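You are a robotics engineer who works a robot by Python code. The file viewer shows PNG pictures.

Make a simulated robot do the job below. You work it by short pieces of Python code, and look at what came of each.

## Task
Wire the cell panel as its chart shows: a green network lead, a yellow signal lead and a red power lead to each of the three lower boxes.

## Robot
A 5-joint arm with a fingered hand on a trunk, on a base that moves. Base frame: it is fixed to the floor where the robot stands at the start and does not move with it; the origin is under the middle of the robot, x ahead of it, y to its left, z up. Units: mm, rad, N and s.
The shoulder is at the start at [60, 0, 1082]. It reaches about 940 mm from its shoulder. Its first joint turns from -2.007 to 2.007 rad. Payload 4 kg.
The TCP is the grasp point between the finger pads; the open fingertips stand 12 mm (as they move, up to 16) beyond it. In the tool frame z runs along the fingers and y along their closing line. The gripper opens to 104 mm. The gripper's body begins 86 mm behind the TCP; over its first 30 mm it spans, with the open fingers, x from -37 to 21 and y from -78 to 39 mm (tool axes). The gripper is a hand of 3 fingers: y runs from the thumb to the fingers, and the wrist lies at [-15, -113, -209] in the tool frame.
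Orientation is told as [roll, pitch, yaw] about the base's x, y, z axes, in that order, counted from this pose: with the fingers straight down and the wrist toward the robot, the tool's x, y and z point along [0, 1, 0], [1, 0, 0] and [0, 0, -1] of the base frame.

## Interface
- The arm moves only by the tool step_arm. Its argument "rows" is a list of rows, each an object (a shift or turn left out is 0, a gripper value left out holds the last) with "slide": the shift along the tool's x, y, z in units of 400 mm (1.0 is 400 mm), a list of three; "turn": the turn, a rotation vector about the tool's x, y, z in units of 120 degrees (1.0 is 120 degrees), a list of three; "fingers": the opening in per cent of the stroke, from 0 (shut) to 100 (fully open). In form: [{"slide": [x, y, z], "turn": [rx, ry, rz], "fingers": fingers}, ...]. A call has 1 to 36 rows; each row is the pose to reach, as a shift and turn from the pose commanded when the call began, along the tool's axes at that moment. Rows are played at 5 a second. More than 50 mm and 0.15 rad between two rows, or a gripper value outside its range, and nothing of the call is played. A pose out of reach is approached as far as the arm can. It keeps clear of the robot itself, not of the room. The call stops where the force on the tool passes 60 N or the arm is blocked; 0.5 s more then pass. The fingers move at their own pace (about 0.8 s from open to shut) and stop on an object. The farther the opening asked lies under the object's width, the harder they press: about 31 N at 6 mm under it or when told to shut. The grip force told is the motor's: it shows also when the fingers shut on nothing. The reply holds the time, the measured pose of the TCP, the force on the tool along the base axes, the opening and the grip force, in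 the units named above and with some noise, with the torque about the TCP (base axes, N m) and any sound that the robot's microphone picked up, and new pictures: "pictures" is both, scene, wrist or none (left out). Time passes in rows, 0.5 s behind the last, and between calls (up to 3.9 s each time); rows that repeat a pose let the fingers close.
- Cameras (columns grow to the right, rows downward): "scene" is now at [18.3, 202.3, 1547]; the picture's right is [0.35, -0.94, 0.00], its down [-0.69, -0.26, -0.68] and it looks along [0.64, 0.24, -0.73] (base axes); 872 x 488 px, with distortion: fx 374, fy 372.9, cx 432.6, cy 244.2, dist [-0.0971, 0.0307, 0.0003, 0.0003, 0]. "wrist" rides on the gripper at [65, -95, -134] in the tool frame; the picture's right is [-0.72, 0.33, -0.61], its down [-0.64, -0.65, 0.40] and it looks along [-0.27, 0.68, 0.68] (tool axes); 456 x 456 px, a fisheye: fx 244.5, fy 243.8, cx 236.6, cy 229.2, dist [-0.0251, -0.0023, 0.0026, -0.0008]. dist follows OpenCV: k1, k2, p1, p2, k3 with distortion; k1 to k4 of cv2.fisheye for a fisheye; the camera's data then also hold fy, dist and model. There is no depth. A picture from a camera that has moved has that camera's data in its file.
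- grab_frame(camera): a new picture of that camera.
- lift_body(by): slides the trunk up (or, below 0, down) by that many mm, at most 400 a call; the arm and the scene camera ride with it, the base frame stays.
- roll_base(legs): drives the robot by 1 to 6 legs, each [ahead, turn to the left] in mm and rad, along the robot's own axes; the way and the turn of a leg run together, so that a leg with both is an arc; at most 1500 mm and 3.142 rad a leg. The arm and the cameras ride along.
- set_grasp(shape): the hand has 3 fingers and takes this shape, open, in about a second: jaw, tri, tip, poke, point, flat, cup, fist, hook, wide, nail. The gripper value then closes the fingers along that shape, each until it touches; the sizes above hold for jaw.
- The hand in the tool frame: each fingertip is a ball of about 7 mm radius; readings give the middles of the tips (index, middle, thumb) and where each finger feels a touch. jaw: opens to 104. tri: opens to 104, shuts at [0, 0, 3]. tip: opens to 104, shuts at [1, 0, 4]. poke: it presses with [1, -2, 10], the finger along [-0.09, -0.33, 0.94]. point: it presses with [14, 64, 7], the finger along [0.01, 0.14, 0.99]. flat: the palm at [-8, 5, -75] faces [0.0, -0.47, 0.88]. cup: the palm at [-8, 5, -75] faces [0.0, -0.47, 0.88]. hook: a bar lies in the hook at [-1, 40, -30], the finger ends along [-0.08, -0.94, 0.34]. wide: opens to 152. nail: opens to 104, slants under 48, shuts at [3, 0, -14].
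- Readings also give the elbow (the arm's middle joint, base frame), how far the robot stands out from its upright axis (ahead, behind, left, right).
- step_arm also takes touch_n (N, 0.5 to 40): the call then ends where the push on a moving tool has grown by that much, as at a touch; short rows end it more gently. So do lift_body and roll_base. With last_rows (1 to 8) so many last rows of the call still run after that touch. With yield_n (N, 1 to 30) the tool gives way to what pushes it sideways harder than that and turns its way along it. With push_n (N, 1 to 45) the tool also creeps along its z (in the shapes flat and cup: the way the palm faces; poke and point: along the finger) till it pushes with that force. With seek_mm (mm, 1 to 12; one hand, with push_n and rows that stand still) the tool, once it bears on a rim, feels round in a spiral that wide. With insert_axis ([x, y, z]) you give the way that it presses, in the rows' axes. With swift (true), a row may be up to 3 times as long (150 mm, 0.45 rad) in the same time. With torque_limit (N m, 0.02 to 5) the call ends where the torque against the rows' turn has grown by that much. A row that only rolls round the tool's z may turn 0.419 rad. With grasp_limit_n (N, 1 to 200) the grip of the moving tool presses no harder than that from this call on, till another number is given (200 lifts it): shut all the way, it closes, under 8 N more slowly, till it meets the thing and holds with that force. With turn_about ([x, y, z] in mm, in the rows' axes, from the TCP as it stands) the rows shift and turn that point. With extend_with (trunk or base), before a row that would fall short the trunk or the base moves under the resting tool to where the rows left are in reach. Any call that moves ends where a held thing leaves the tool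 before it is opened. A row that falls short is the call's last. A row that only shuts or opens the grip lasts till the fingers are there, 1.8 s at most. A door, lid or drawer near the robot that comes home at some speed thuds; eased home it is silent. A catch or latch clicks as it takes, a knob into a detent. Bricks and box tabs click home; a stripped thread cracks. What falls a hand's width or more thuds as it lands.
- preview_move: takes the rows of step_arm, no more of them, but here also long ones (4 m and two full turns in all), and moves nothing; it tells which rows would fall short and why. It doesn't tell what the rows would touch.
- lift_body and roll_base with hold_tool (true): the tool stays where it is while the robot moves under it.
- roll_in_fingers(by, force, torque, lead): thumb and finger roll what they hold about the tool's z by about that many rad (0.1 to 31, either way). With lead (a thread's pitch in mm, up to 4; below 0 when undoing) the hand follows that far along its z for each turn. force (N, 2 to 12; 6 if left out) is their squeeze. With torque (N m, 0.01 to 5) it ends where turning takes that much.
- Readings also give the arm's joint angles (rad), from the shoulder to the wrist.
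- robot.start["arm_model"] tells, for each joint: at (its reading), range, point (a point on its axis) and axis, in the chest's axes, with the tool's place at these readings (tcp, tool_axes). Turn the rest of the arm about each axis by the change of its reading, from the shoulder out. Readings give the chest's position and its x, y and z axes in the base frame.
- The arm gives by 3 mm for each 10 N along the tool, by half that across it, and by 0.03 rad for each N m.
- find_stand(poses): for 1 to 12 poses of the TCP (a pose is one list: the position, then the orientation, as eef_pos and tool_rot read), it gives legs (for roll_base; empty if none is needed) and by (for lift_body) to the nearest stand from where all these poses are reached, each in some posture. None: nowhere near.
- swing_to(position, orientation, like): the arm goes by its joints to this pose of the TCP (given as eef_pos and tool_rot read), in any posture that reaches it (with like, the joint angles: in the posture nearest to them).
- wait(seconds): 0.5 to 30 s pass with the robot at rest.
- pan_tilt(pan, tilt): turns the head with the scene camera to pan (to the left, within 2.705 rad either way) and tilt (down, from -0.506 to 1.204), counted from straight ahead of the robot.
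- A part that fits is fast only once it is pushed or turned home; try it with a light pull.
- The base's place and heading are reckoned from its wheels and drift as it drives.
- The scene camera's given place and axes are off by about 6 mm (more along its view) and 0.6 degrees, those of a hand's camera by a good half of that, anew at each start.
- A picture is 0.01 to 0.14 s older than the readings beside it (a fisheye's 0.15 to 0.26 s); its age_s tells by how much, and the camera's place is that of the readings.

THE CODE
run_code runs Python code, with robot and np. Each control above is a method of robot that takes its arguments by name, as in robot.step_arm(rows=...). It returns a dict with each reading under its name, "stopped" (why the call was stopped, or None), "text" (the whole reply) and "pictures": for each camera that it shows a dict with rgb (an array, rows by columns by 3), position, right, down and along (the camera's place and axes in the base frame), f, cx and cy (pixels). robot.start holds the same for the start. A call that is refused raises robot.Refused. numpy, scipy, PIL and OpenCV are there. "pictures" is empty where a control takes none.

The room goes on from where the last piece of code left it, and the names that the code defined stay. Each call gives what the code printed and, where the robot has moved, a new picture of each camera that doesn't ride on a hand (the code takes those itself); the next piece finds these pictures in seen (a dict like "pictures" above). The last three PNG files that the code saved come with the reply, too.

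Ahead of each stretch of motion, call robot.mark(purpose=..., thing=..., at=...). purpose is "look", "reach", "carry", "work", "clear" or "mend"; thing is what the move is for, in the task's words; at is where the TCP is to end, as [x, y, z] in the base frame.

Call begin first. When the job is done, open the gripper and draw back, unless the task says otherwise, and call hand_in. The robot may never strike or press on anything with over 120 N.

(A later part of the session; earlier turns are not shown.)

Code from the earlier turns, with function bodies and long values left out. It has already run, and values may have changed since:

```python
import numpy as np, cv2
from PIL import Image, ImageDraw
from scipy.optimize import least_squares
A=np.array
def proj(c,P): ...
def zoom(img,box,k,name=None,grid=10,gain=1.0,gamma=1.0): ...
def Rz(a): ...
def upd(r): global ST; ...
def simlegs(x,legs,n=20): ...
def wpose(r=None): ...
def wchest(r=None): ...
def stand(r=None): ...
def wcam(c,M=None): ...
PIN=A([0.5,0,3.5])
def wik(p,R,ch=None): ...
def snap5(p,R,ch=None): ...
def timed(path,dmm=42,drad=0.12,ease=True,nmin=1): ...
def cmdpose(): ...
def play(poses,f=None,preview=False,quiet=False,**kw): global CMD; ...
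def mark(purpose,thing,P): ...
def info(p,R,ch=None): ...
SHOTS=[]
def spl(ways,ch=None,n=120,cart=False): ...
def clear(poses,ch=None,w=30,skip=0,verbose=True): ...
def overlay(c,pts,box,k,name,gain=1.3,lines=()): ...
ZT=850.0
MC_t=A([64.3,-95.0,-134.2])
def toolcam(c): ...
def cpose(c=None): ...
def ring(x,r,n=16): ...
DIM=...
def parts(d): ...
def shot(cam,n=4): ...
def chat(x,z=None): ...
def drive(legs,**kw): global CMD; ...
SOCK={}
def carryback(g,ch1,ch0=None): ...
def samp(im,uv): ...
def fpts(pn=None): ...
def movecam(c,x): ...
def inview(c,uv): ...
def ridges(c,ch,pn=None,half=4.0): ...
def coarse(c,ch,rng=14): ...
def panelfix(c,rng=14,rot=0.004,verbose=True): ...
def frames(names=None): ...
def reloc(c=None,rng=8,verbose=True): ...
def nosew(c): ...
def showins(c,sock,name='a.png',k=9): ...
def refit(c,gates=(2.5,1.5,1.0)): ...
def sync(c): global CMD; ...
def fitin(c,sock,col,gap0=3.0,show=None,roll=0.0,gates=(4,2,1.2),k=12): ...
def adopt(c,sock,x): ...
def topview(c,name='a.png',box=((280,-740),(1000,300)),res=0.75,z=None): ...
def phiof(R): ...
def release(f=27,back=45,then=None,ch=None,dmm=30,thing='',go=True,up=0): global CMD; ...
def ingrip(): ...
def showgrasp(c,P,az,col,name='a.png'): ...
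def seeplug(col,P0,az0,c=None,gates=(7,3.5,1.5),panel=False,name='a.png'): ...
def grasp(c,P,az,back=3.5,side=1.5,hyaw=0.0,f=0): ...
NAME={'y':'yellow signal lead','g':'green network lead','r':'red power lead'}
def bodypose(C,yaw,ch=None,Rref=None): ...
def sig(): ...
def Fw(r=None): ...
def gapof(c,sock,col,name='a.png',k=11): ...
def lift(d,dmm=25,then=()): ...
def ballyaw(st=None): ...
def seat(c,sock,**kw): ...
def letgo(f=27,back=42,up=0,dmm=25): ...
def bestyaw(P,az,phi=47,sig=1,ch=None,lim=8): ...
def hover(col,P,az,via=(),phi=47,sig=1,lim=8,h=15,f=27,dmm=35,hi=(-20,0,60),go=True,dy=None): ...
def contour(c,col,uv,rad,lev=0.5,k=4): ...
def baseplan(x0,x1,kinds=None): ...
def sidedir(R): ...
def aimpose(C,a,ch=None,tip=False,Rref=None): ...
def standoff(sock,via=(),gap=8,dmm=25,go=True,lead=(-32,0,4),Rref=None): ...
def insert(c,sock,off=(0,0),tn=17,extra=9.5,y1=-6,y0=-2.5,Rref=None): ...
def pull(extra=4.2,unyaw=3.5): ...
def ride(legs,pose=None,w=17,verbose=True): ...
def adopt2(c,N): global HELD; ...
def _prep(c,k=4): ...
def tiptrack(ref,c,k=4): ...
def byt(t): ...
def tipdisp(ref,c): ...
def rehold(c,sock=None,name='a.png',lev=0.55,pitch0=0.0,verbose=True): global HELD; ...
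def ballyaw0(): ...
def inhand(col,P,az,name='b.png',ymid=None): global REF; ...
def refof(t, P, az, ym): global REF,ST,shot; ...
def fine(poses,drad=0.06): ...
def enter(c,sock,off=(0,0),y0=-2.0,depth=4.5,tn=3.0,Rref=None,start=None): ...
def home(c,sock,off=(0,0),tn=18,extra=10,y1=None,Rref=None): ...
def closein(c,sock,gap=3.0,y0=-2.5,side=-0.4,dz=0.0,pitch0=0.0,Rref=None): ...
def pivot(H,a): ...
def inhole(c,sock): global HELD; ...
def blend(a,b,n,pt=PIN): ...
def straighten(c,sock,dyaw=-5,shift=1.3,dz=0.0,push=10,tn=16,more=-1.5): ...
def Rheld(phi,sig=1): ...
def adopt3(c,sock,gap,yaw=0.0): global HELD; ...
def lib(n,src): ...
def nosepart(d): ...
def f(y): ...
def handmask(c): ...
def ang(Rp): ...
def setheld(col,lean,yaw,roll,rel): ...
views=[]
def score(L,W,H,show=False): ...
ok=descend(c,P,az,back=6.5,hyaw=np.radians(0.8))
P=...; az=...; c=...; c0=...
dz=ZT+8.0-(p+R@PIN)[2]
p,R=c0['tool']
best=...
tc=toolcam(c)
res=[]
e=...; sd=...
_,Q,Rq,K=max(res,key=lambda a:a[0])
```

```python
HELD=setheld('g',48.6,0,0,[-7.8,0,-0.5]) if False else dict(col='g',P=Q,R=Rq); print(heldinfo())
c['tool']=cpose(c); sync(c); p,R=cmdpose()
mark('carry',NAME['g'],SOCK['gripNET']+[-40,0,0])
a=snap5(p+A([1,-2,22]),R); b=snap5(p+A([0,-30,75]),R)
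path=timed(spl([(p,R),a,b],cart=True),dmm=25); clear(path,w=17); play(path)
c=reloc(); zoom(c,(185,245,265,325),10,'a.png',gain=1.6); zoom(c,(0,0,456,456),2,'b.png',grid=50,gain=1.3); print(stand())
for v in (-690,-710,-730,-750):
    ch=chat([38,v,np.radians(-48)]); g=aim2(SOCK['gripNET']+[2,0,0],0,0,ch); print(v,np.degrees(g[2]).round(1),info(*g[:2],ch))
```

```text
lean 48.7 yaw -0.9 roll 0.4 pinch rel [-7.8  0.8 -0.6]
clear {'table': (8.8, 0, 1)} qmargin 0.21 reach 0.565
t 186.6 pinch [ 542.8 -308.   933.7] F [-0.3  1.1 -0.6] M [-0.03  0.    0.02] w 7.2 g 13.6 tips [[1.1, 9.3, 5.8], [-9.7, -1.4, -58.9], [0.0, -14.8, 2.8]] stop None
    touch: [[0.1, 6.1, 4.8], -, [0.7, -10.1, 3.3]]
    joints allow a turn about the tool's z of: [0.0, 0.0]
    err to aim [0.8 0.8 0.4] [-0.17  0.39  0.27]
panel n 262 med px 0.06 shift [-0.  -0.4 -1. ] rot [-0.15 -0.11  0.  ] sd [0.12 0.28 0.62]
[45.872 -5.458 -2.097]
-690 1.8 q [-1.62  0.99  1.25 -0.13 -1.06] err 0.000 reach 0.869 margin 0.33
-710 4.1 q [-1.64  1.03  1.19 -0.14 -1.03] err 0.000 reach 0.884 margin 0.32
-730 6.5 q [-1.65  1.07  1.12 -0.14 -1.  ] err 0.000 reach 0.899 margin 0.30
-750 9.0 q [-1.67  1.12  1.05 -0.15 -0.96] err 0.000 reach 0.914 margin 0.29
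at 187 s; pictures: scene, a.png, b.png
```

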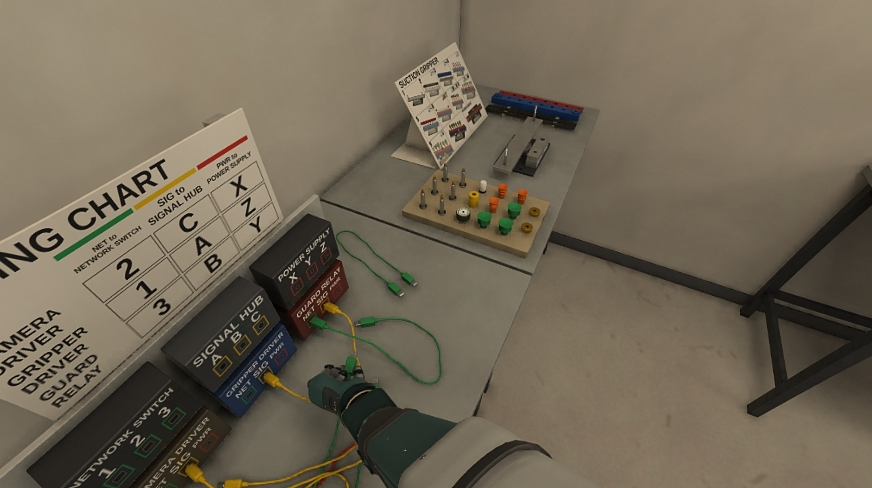

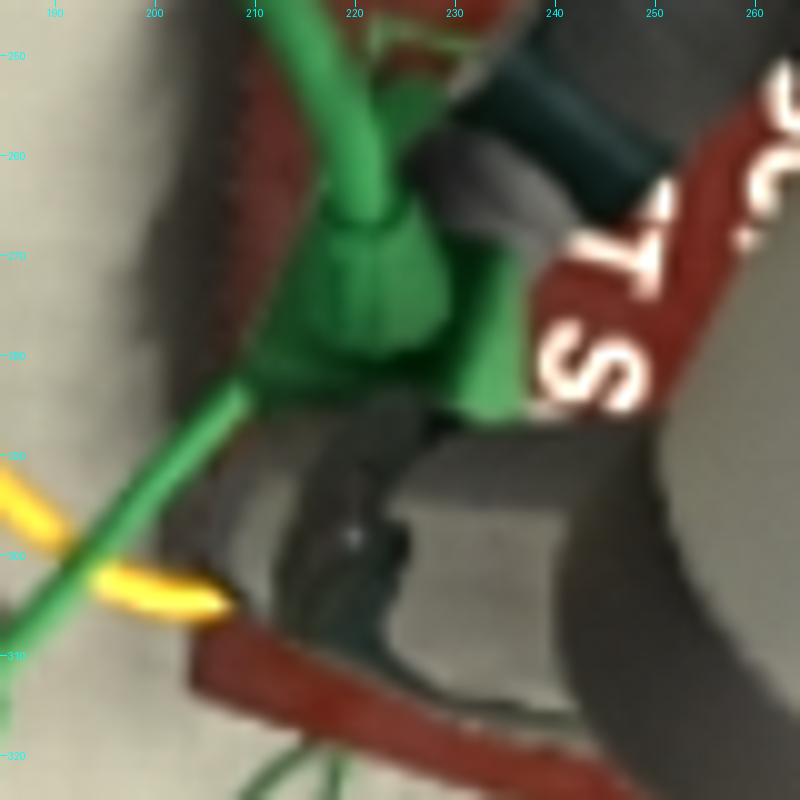

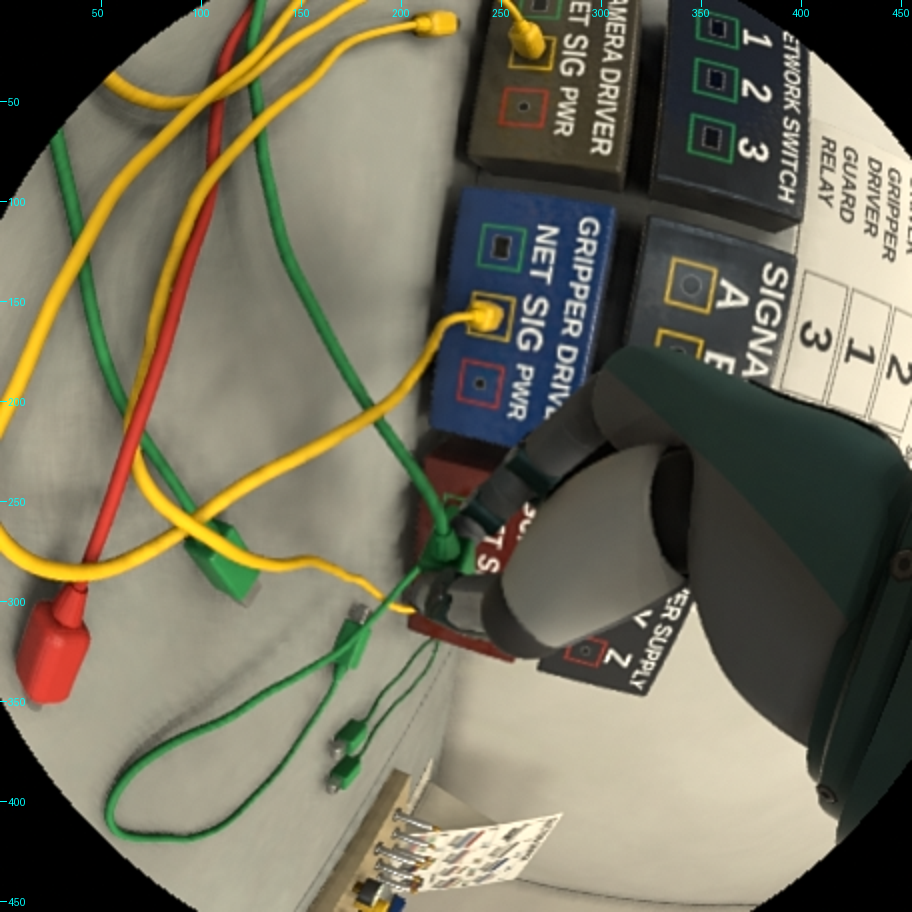

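```python
lib(35,'''
def bootobs(cam,P,R,d,hw=1.5,mask=None):
    """edges of the boot seen from behind: its foot ring, its end ring (a dark line) and its flanks"""
    im=np.asarray(cam['rgb'],np.float32); g=np.log(im@A([.3,.55,.15],np.float32)+10).astype(np.float32); e=R.T@(cam['position']-P); a0=np.arctan2(e[2],e[1]); pts=[]
    for a in a0+np.linspace(-1.9,1.9,17): pts.append(('foot',a,0.))
    for a in a0+np.linspace(-1.3,1.3,9): pts.append(('end',a,1.))
    def pos(dd,Q,Rq,da=0):
        return A([Q+Rq@A([-dd['L']/2-dd['bl']*t,(dd['b0']+(dd['b1']-dd['b0'])*t)*np.cos(a+da),(dd['b0']+(dd['b1']-dd['b0'])*t)*np.sin(a+da)]) for k,a,t in pts])
    uv=proj(cam,pos(d,P,R)); ta=proj(cam,pos(d,P,R,.05))-uv; ta/=np.linalg.norm(ta,axis=1)[:,None]; nn=np.stack([ta[:,1],-ta[:,0]],1)
    cen=proj(cam,A([P+R@A([-d['L']/2-d['bl']*t,0,0]) for k,a,t in pts])); nn*=np.sign(((uv-cen)*nn).sum(1))[:,None]
    ts=np.arange(-hw-1.25,hw+1.26,.25); S=np.mean([samp(g,uv[:,None]+nn[:,None]*ts[None,:,None]+ta[:,None]*o) for o in (-.6,0,.6)],0); tm=ts[5:-5]
    foot=A([k=='foot' for k,a,t in pts]); G=np.where(foot[:,None],S[:,3:-7]-S[:,7:-3],(S[:,:-10]+S[:,10:])/2-S[:,5:-5])
    am=G.argmax(1); pk=G.max(1); ok=(pk>np.where(foot,.12,.05))&(am>0)&(am<len(tm)-1)
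    if mask is not None: ok&=mask(uv)
    Wt=np.clip(G-.7*pk[:,None],0,None)*(np.abs(tm[None]-tm[am][:,None])<1.1); K=uv+nn*((Wt*tm).sum(1)/(Wt.sum(1)+1e-9))[:,None]
    return (lambda dd,Q,Rq:((proj(cam,pos(dd,Q,Rq))-K)*nn).sum(1)[ok]),K[ok]
''')
cal=[]
for cc,P,a in ((views[-2][0],[546.4,-284.1,858.0],-64.8),(views[-1][0],[544.,-282.9,857.4],-65.2),(c0,[544.2,-281.5,860.14],-65.2)):
    (Q,Rq),x,K,e,sd=edgefit(cc['fix'],A(P),Rz(np.radians(a)),DIM['g'],E6[[0,1,2]],iters=(1.5,1.2),prior=A([3,3,1.]),mask=handmask(cc),nose=False); cal.append((cc['fix'],Q,Rq))
d=dict(DIM['g'])
for it in range(3):
    fs_=[bootobs(cam,Q,Rq,d,hw=2.5 if it==0 else 1.5) for cam,Q,Rq in cal]
    s_=least_squares(lambda y:np.concatenate([f(dict(d,b0=y[0],b1=y[1],bl=y[2]),Q,Rq) for (f,K),(cam,Q,Rq) in zip(fs_,cal)]),[d['b0'],d['b1'],d['bl']],loss='cauchy',f_scale=.4)
    d.update(b0=s_.x[0],b1=s_.x[1],bl=s_.x[2]); print(s_.x,np.abs(s_.fun).mean(),len(s_.fun))
def bootlines(P,R,d): return [P+np.r_[r_,r_[:1]]@R.T for r_ in (ring(-d['L']/2,d['b0'],24),ring(-d['L']/2-d['bl'],d['b1'],24))]
O=Image.new('RGB',(1500,600))
for j,((cam,Q,Rq),(f,K)) in enumerate(zip(cal,fs_)):
    uv=proj(cam,Q); box=[round(v) for v in (uv[0]-20,uv[1]-30,uv[0]+21,uv[1]+20)]; I=overlay(cam,[],box,12,None,lines=bootlines(Q,Rq,d),gain=2.2); D=ImageDraw.Draw(I)
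    for a in (K-box[:2]+.5)*12: D.ellipse([a[0]-2,a[1]-2,a[0]+2,a[1]+2],fill=(255,0,255))
    O.paste(I,(j*500,0))
O.save('a.png')
```

```text
[4.79  1.624 8.994] 0.3673118022342839 75
[4.796 2.176 9.662] 0.22390806064713165 73
[4.794 2.301 9.807] 0.22312362994219306 73
at 187 s; pictures: a.png
```

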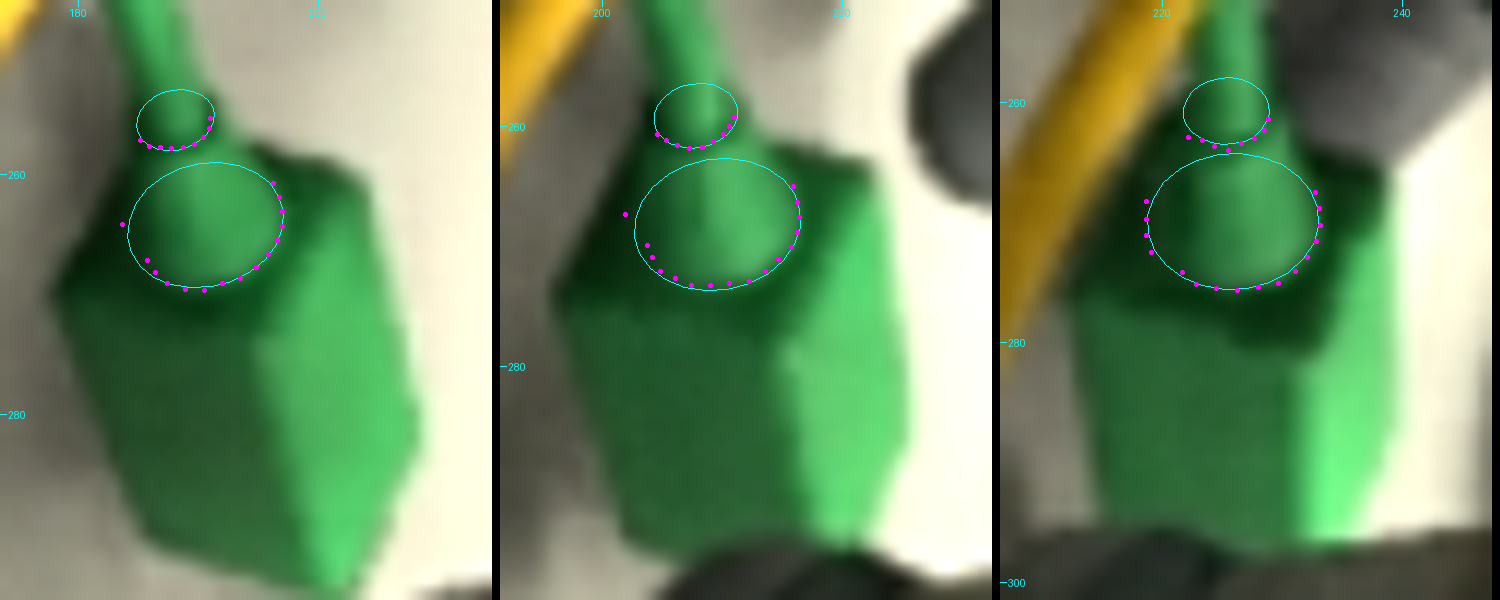

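```python
DIM['g'].update(b0=4.8,b1=2.4,bl=10.0)
src=open('lib25.py').read(); src=src[:src.index('def handmask')]
src=src.replace('nose=True):','nose=True,boot=False):').replace("        def f(y):\n","        fb,Kb=bootobs(cam,Q,Rq,d,min(hw,2.5)+.3,mask) if boot else (None,np.zeros((0,2)))\n        def f(y):\n")
src=src.replace("s=hw/3\n","s=hw/3\n            if boot: e=np.r_[e,fb(d,Q,Rq)*1.2]\n").replace("return mk(x),x,K[ok],float(np.abs(s.fun[:ok.sum()]).mean()*.6),sd","return mk(x),x,np.r_[K[ok],Kb],float(np.abs(s.fun[:-len(x)]).mean()*.6),sd")
lib(36,src+'''
def rearfit(c,sock=None,name='a.png',starts=(0,.08,-.08),ref=None,prior=(1.0,.6,.8,.03,.15,.04)):
    """the plug seen from behind (hand the other way round)"""
    global HELD
    tc=toolcam(c); H=ref or HELD; d=DIM[H['col']]; best=None; P0,Rt=H['P'],H['R']; m=Rt.T@(PIN-P0)*[1,0,1]
    B=[E6[0],E6[1],E6[2]]+[np.r_[-np.cross(e,m),e] for e in np.eye(3)]
    for a in starts:
        Ra=Rt@Ry(-a); Pa=P0+Rt@m-Ra@m
        (Q,Rq),x,K,e,sd=edgefit(tc,Pa,Ra,d,B,iters=(2.5,1.6,1.2,1.0),prior=A(prior),mask=rearmask(c),nose=False,boot=True)
        sc=len(K)*(1-e/.8)
        if best is None or sc>best[0]: best=(sc,Q,Rq,K,e,sd)
    _,Q,Rq,K,e,sd=best; HELD=dict(H,P=Q,R=Rq)
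    print('held:',heldinfo(),'n %d e %.2f'%(len(K),e),'sd',sd[:3].round(1),np.degrees(sd[3:]).round(1))
    cam=tc; ex=[]
    if sock:
        p,R=c['tool']; S=SOCK[sock]; ex=[[R.T@(S+[0,a*6.5,b*4.5]-p) for a,b in ((1,1),(1,-1),(-1,-1),(-1,1),(1,1))]]; n,Rp=nosew(c)
        print('nose - socket',(n-S).round(2),'yaw,pitch,roll',ang(Rp))
    box=[190,248,250,322]; k=12; I=overlay(cam,[],box,k,None,lines=(boxlines(Q,Rq,d) if 'nw' in d else pluglines(cam,Q,Rq,d))+bootlines(Q,Rq,d)+ex,gain=1.8); D=ImageDraw.Draw(I)
    for a in (K-box[:2]+.5)*k: D.ellipse([a[0]-2,a[1]-2,a[0]+2,a[1]+2],fill=(255,0,255))
    O=Image.new('RGB',(I.width*2,I.height)); O.paste(I,(0,0)); O.paste(zoom(cam,box,k,None,10,gain=2.0),(I.width,0)); O.save(name)
def rearmask(c):
    tx,ty=proj(toolcam(c),A(c['st']['fingertips'][2]))
    def m(uv):
        x,y=uv.T; return ~((np.hypot(x-tx-1,y-ty-1.5)<13.5)|((x>tx)&(y>ty-12.5))|(y>ty))
    return m
''')
cw=[x for x in SHOTS if x['model']=='fisheye' and 184.5<x['st']['clock']<185.5][-1]
H0=fakeheld('g',49.3,-1,back=7.5,h=6.8); H0['P'][1]=-0.3
rearfit(cw,ref=H0,name='b.png',prior=(2.5,.6,1.2,.03,.03,.04),starts=(0,)); H1=dict(HELD)
rearfit(c,ref=H1)
```

```text
held: lean 48.7 yaw 0.7 roll 0.9 pinch rel [-8.2  0.8 -0.6] n 55 e 0.22 sd [0.9 0.5 0.2] [1.2 1.  1.4]
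held: lean 43.4 yaw 2.2 roll 0.7 pinch rel [-7.8  0.8 -1. ] n 58 e 0.22 sd [0.6 0.4 0.2] [1.3 0.9 1.2]
at 187 s; pictures: b.png, a.png
```

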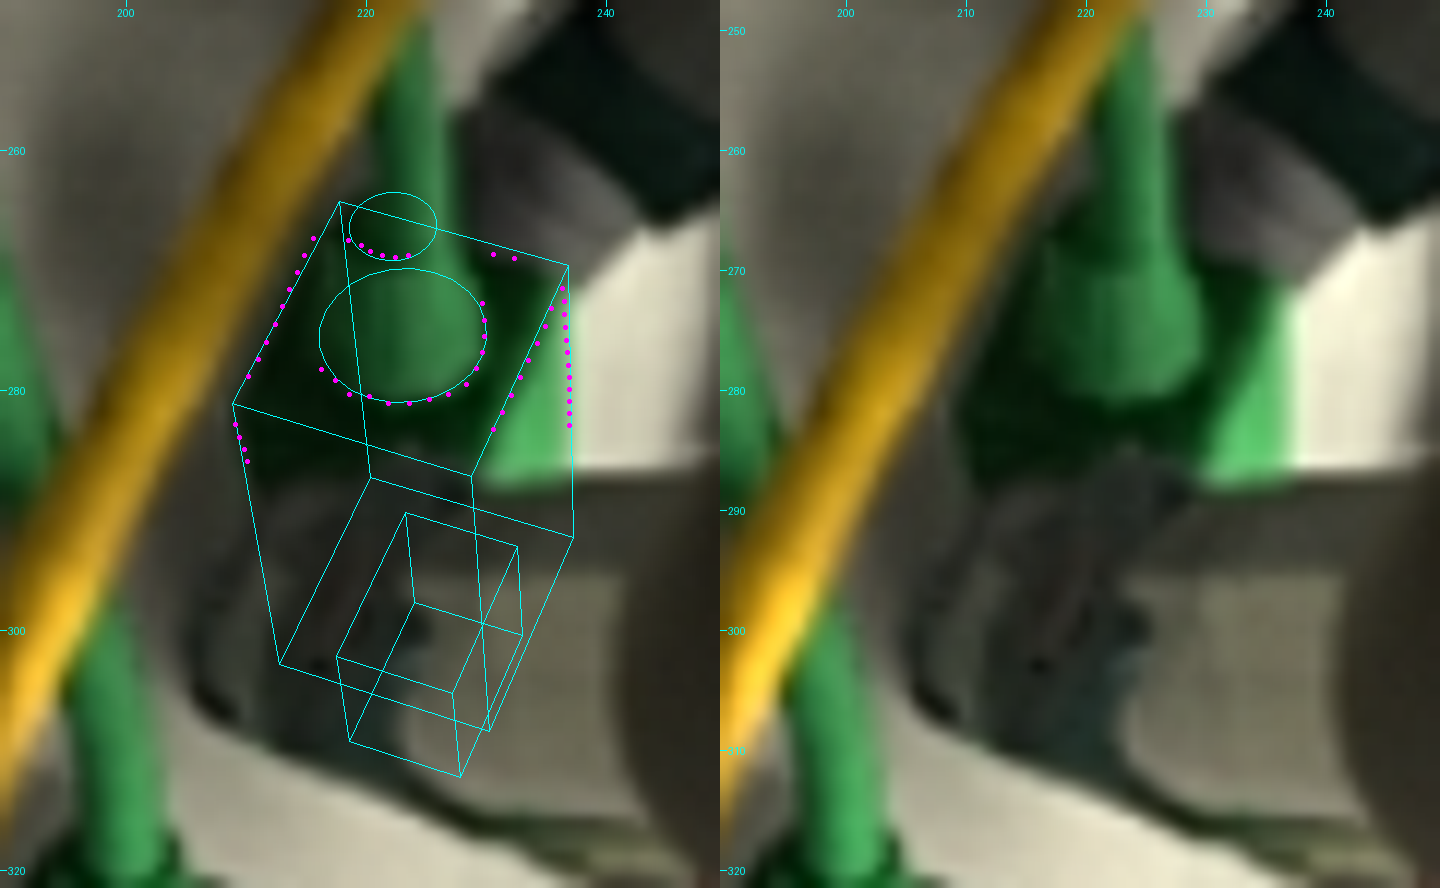

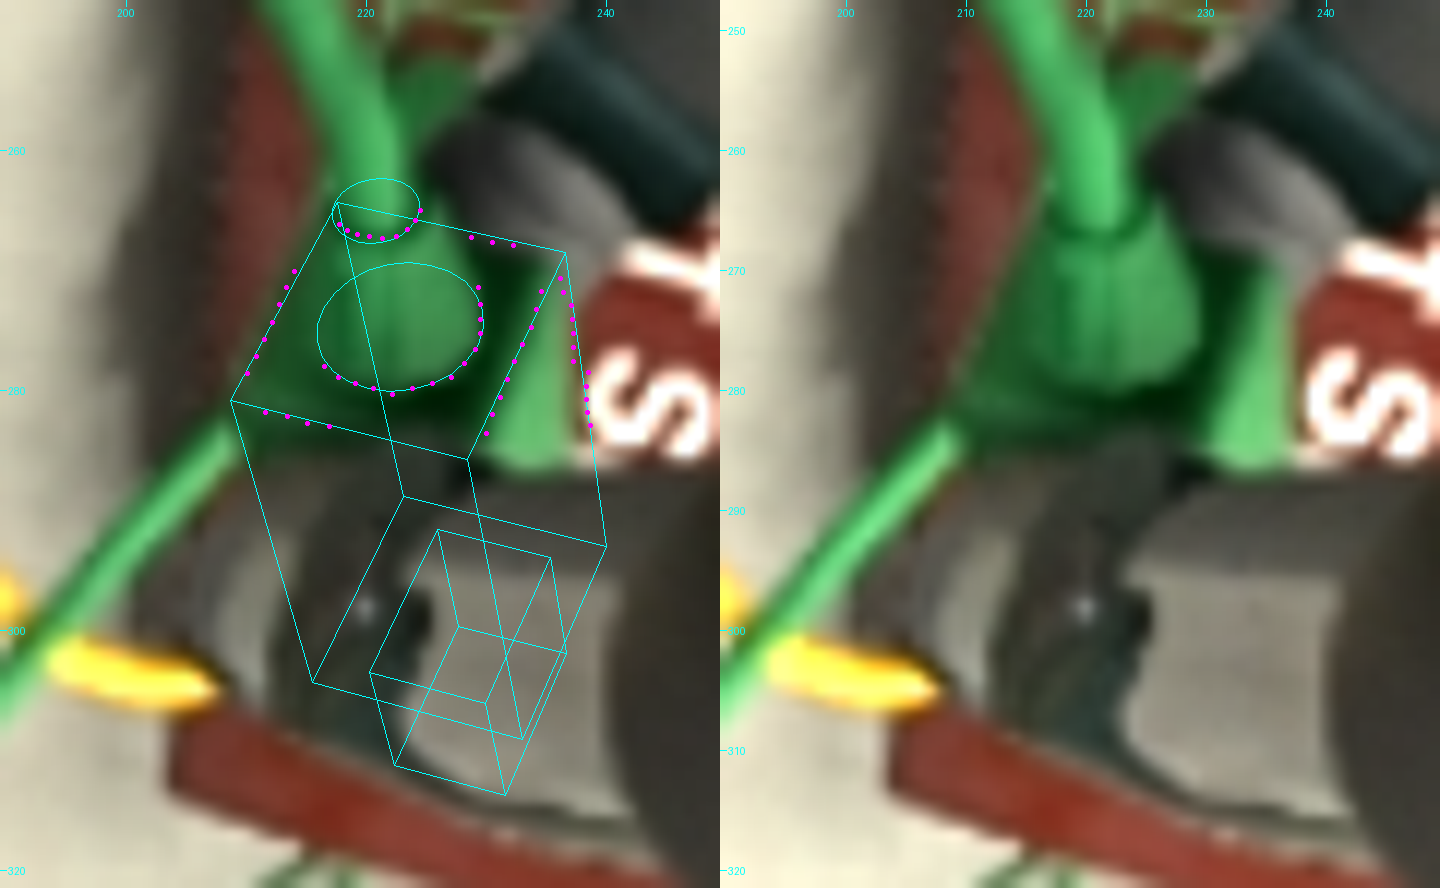

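```python
for u,v,h in ((48,-740,-45),(48,-770,-45),(48,-790,-45),(48,-790,-30),(48,-810,-30),(48,-810,-15)):
    ch=chat([u,v,np.radians(h)]); g=aim2(SOCK['gripNET']+[2,0,0],0,0,ch); g2=aim2(SOCK['gripNET']+[18,0,0],2,4,ch); print(u,v,h,np.degrees(g[2]).round(1),info(*g[:2],ch),'|',wik(*g2[:2],ch)[2].round(3))
x1=A([42,-775,np.radians(-42)]); legs=legsto(x1); print(legs); sync(c)
g1,xa,wc_=ride(legs[:1]); g1,xa,wc_=ride(legs)
pa=simlegs(stand(),legs,6); print([carryback(cmdpose(),wchest(),chat(x))[0][:2].round() for x in pa])
```

```text
48 -740 -45 -3.3 q [-1.62  1.11  0.95  0.19 -1.06] err 0.000 reach 0.934 margin 0.33 | 0.939
48 -770 -45 -0.7 q [-1.64  1.19  0.79  0.22 -1.02] err 0.000 reach 0.958 margin 0.31 | 0.964
48 -790 -45 1.0 q [-1.66  1.26  0.66  0.26 -1.  ] err -0.000 reach 0.975 margin 0.30 | 0.981
48 -790 -30 0.9 q [-1.39  1.18  0.83  0.18 -1.  ] err 0.000 reach 0.953 margin 0.56 | 0.959
48 -810 -30 2.7 q [-1.41  1.24  0.71  0.21 -0.98] err 0.000 reach 0.969 margin 0.55 | 0.976
48 -810 -15 2.1 q [-1.14  1.17  0.85  0.15 -0.99] err 0.000 reach 0.950 margin 0.81 | 0.957
[[np.float64(805.5073657669357), np.float64(1.042086706752345)], [0, np.float64(0.3217459956725066)]]
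ride {'table': 75.6} tool ends [ 552. -499.  935.] stand [  42. -775.] -60.4 {'legL': 67, 'legR': 27, 'legLb': 565, 'barL': 89, 'barR': 52, 'wall': 643, 'edge': 280}
ride {'table': 75.6} tool ends [ 438. -352.  935.] stand [  42. -775.] -42.0 {'legL': 67, 'legR': 27, 'legLb': 565, 'barL': 89, 'barR': 52, 'wall': 643, 'edge': 280}
[array([ 541., -306.]), array([ 529., -338.]), array([ 522., -371.]), array([ 521., -404.]), array([ 526., -438.]), array([ 536., -470.]), array([ 552., -500.]), array([ 536., -473.]), array([ 519., -447.]), array([ 501., -422.]), array([ 481., -398.]), array([ 460., -375.]), array([ 438., -353.])]
at 187 s; pictures: none, as the robot has not moved
```

```python
x1=A([40,-772,np.radians(-45)]); legs=legsto(x1); print(legs)
r=drive(legs); r=upd(robot.pan_tilt(pan=1.05,tilt=0.72))
c=reloc(rng=24); print(stand()); rearfit(c,ref=H1,starts=(0,.1,.2,.3)); s=shot('scene'); topview(s,'b.png'); zoom(c,(0,0,456,456),2,'c.png',grid=50,gain=1.3)
```

```text
[[np.float64(802.0084656252229), np.float64(1.0368292983283656)], [0, np.float64(0.27464352653665625)]]
t 192.4 pinch [ 468.2 -390.7  931.4] F [-0.8 -1.  -0.2] M [ 0.01 -0.01  0.  ] w 7.6 g 13.8 tips [[1.1, 9.3, 5.8], [-9.7, -1.4, -58.9], [0.0, -14.8, 2.8]] stop None
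    touch: [[0.5, 6.1, 4.1], -, [0.0, -10.1, 3.0]]
    cut short: leg 1
stand [  32.998 -778.007   -0.822] wanted [  39.999 -772.086   -0.785]
panel n 178 med px 0.08 shift [-1.8 -4.2 -1.3] rot [ 0.2  -0.21  1.15] sd [0.64 1.07 1.79]
[  37.124 -788.117   -0.8  ]
held: lean 39.8 yaw 2.1 roll 0.3 pinch rel [-7.8  0.7 -0.8] n 44 e 0.14 sd [0.6 0.4 0.3] [1.2 0.9 1.1]
at 193 s; pictures: scene, a.png, b.png, c.png
```

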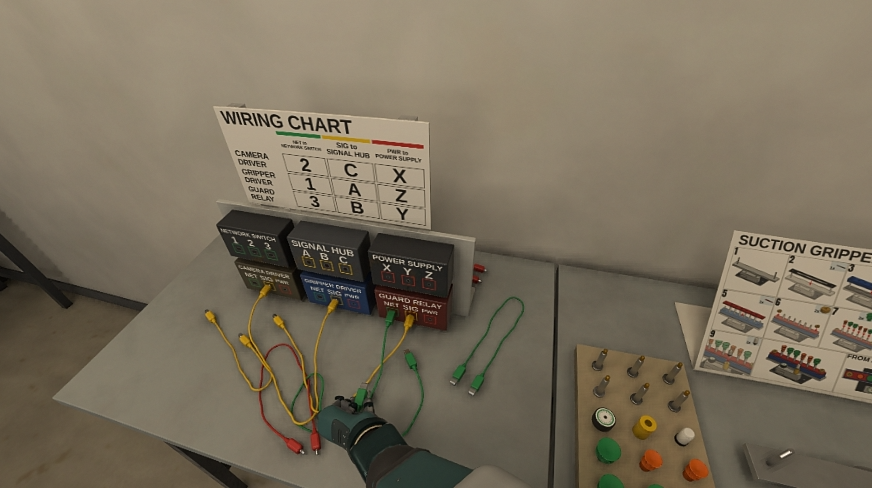

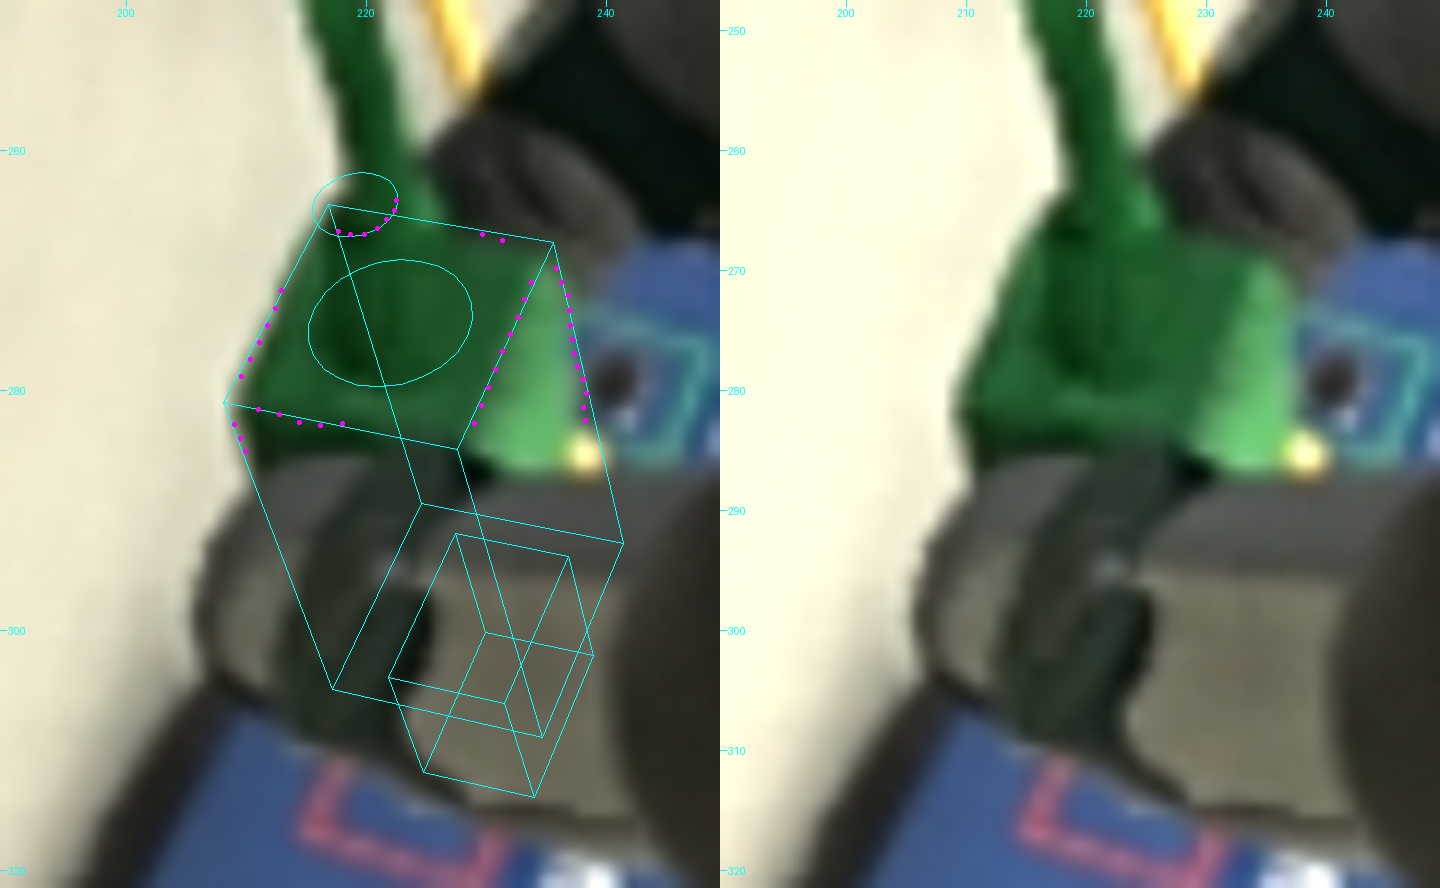

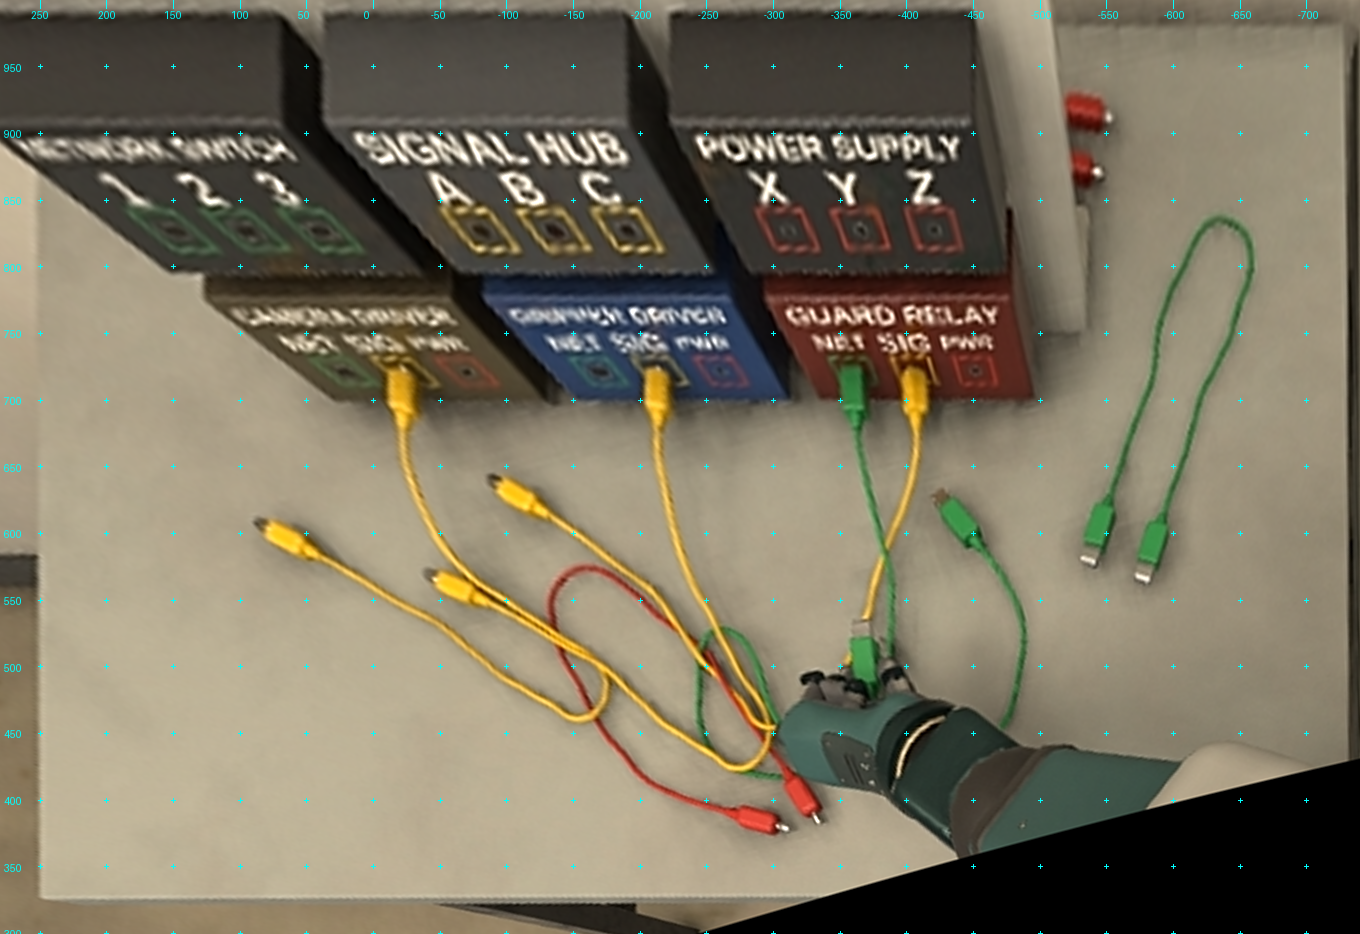

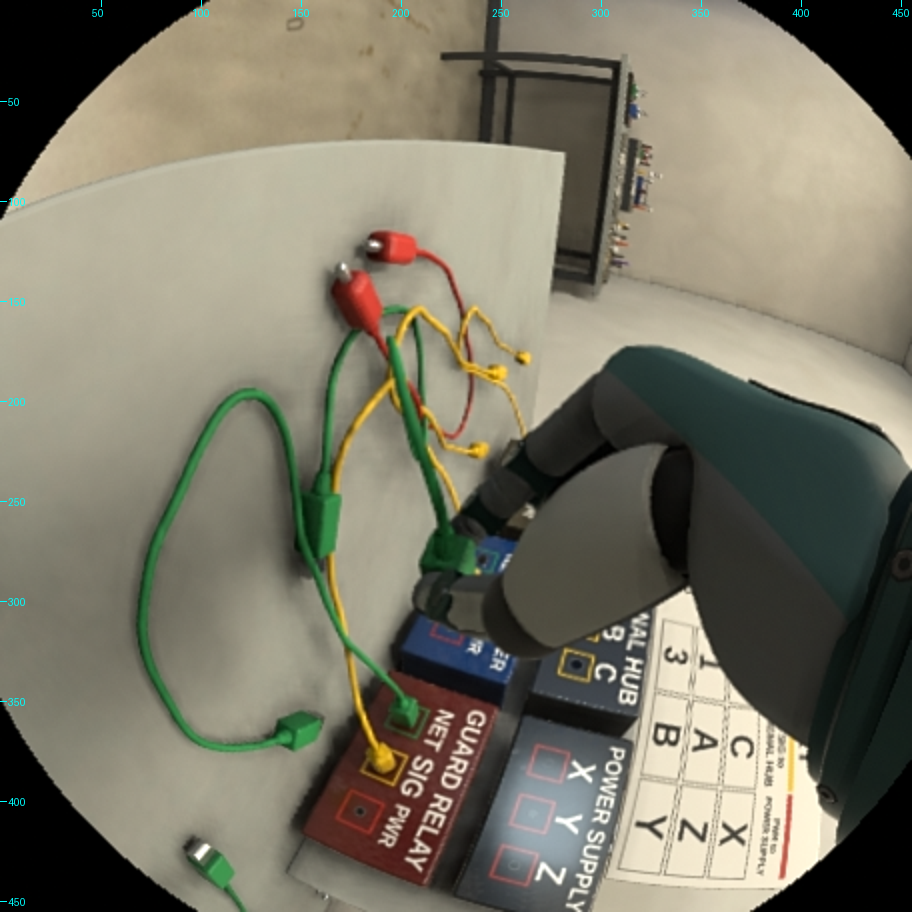

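```python
print(r['text'][-300:]); x0=stand(); S=SOCK['gripNET']
for h in (-45.8,-30,-20,-10,0):
    ch=chat([x0[0],x0[1],np.radians(h)]); o=[]
    for yw,pt in ((0,0),(-1,3),(0,5)):
        g=aim2(S+[2,0,0],yw,pt,ch); o.append((np.degrees(g[2]).round(1),wik(*g[:2],ch)[2].round(3)))
    g2=aim2(S+[19,0,0],3,5,ch); print(h,o,'end',np.degrees(g2[2]).round(1),wik(*g2[:2],ch)[2].round(3))
```

```text
, -331.5, 1369.9]
trunk travel left (down, up): [-593.0, 397.0]
robot x, y, heading: [568.9, -512.1, -0.019]
stands out: [286.0, 286.0, 599.0, 326.0]
chest position: [568.5, -513.4, 1080.4]
chest axes: [[0.9998, -0.02, 0.0], [0.02, 0.9998, -0.0002], [0.0, 0.0002, 1.0]]
head pan, tilt: [1.049, 0.723]
-45.8 [(np.float64(-4.4), np.float64(1.011)), (np.float64(0.7), np.float64(0.987)), (np.float64(0.9), np.float64(0.98))] end -5.4 1.011
-30 [(np.float64(-4.5), np.float64(0.987)), (np.float64(0.6), np.float64(0.963)), (np.float64(0.8), np.float64(0.957))] end -5.5 0.988
-20 [(np.float64(-4.8), np.float64(0.974)), (np.float64(0.3), np.float64(0.95)), (np.float64(0.5), np.float64(0.943))] end -5.8 0.975
-10 [(np.float64(-5.4), np.float64(0.962)), (np.float64(-0.3), np.float64(0.938)), (np.float64(-0.1), np.float64(0.932))] end -6.3 0.963
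0 [(np.float64(-6.0), np.float64(0.952)), (np.float64(-1.1), np.float64(0.929)), (np.float64(-0.8), np.float64(0.922))] end -6.9 0.953
at 193 s; pictures: none, as the robot has not moved
```

```python
pb=wpose(); r=drive([[0,np.radians(-12)-stand()[2]]],hold_tool=True); print((wpose()[0]-pb[0]).round(1))
c=reloc(rng=14); print(stand()); rearfit(c,ref=dict(H1,R=HELD['R'],P=HELD['P']),starts=(0,.08))
g,yw,pt=levelaim(S+[-10,0,0],roll=-1.0); print(yw,pt,info(*g[:2]))
sync(c); p,R=cmdpose(); mid=aim2(S+[-40,0,16],yw,pt); v1=aim2(S+[-110,-50,40],yw-4,pt)
path=timed(spl([(p,R),v1[:2],mid[:2],g[:2]],cart=True),dmm=30); b,qm,rm=clear(path,w=17); print([ (x[0]+x[1]@PIN).round() for x in path])
print('camera',(g[0]+g[1]@MC_t).round(),'thumb bulb',(g[0]+g[1]@A([4,-38,-72])).round())
```

```text
t 199.2 pinch [ 458.8 -387.9  933. ] F [ 0.3 -0.8 -0.7] M [-0.01  0.02 -0.01] w 7.6 g 14.2 tips [[1.0, 10.7, 4.7], [-9.7, -1.4, -58.9], [0.5, -15.6, 3.1]] stop None
    touch: [[1.3, 6.5, 4.0], -, [-0.3, -10.0, 2.7]]
stand [  36.842 -788.26    -0.2  ] wanted [  37.124 -788.117   -0.209]
[-5.6  4.1  2. ]
panel n 191 med px 0.07 shift [-3.1  0.8 -0.2] rot [ 0.27 -0.06  0.08] sd [0.59 0.97 1.03]
[  34.236 -787.675   -0.198]
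held: lean 42.0 yaw 2.3 roll -0.1 pinch rel [-7.7  0.9 -0.2] n 45 e 0.14 sd [0.6 0.4 0.3] [1.2 1.2 1.3]
-0.46681130892081 1.026984879625782 q [-1.06  1.11  0.96  0.14 -1.01] err 0.000 reach 0.931 margin 0.90
clear {'table': (36.5, 12, 0), 'boxes': (31.8, 12, 1)} qmargin 0.32 reach 0.931
[array([ 460., -378.,  932.]), array([ 469., -360.,  932.]), array([ 482., -336.,  933.]), array([ 495., -312.,  933.]), array([ 509., -288.,  933.]), array([ 525., -265.,  933.]), array([ 542., -244.,  933.]), array([ 562., -225.,  932.]), array([ 581., -208.,  925.]), array([ 598., -197.,  918.]), array([ 620., -192.,  907.]), array([ 638., -192.,  898.]), array([ 647., -192.,  893.])]
camera [ 509. -291.  952.] thumb bulb [ 594. -231.  947.]
at 199 s; pictures: scene, a.png
```

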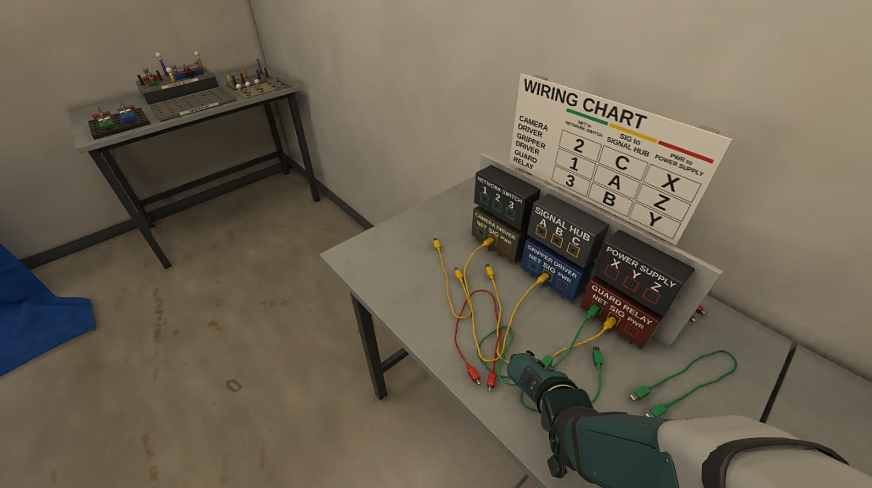

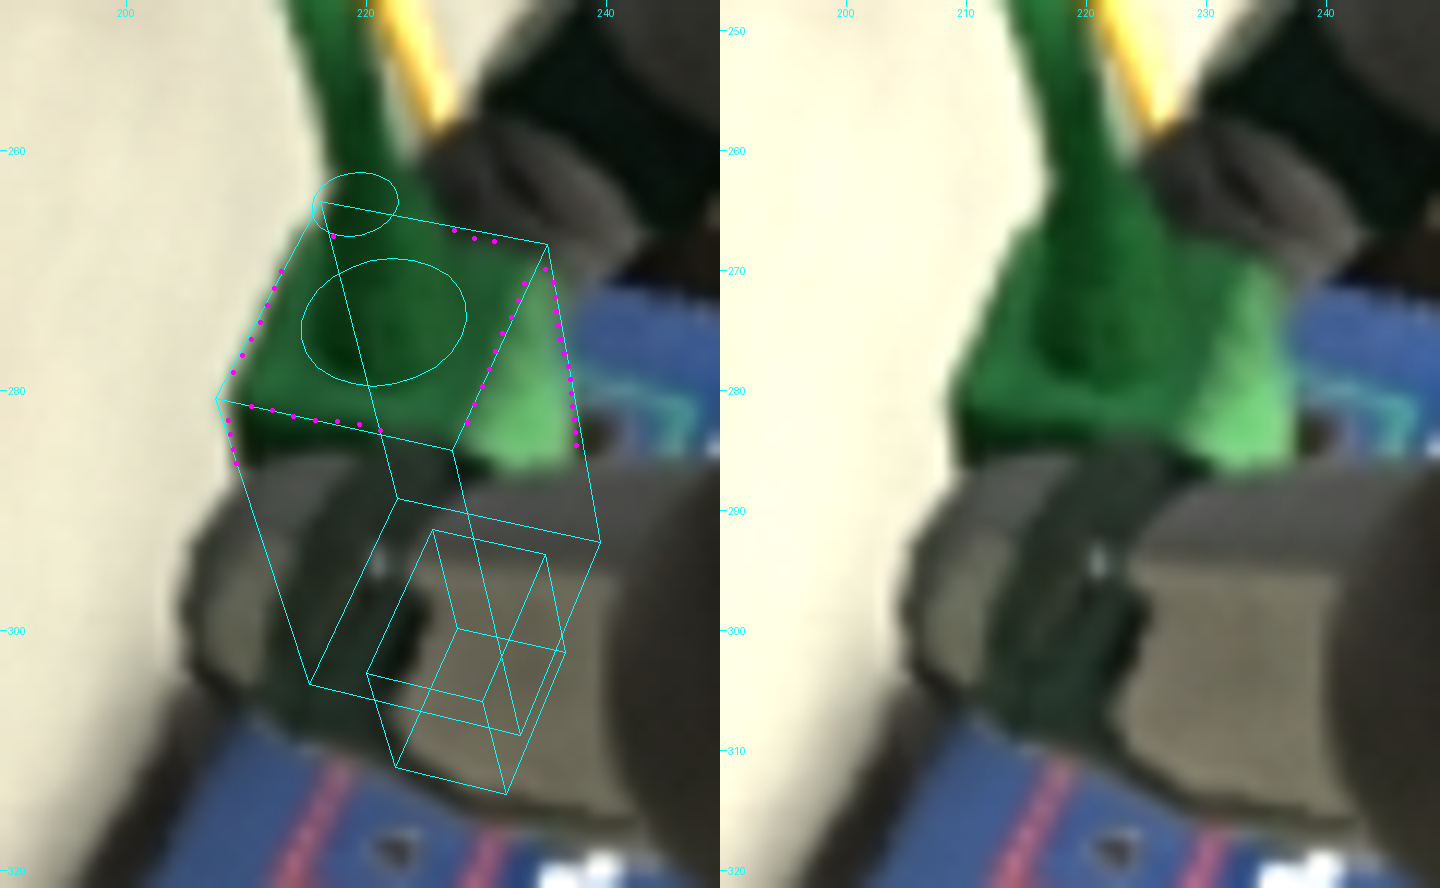

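```python
play(path); c=reloc(); rearfit(c,'gripNET',ref=dict(H1,R=HELD['R'],P=HELD['P']),starts=(0,.08,-.08)); zoom(c,(0,0,456,456),2,'c.png',grid=50,gain=1.3)
```

```text
t 203.0 pinch [ 645.2 -192.8  890.9] F [ 0.6 -0.3 -0.7] M [0.01 0.03 0.02] w 7.0 g 14.0 tips [[0.9, 10.4, 4.1], [-7.9, -2.5, -58.9], [3.5, -14.0, 2.3]] stop None
    touch: [[0.9, 7.0, 5.6], -, [2.8, -9.6, 3.4]]
    joints allow a turn about the tool's z of: [0.0, 0.0]
    err to aim [-1.5 -0.5 -2.2] [-0.26  0.36  0.07]
panel n 124 med px 0.06 shift [ 0.3 -1.8 -0.6] rot [ 0.3  -0.14  0.02] sd [0.17 0.55 0.62]
held: lean 41.9 yaw 3.3 roll 1.2 pinch rel [-6.3  0.5  0.2] n 29 e 0.26 sd [0.7 0.5 0.3] [1.5 1.6 1.7]
nose - socket [-12.13  -2.61  -3.57] yaw,pitch,roll [-1.4  1.   0.3]
at 203 s; pictures: scene, a.png, c.png
```

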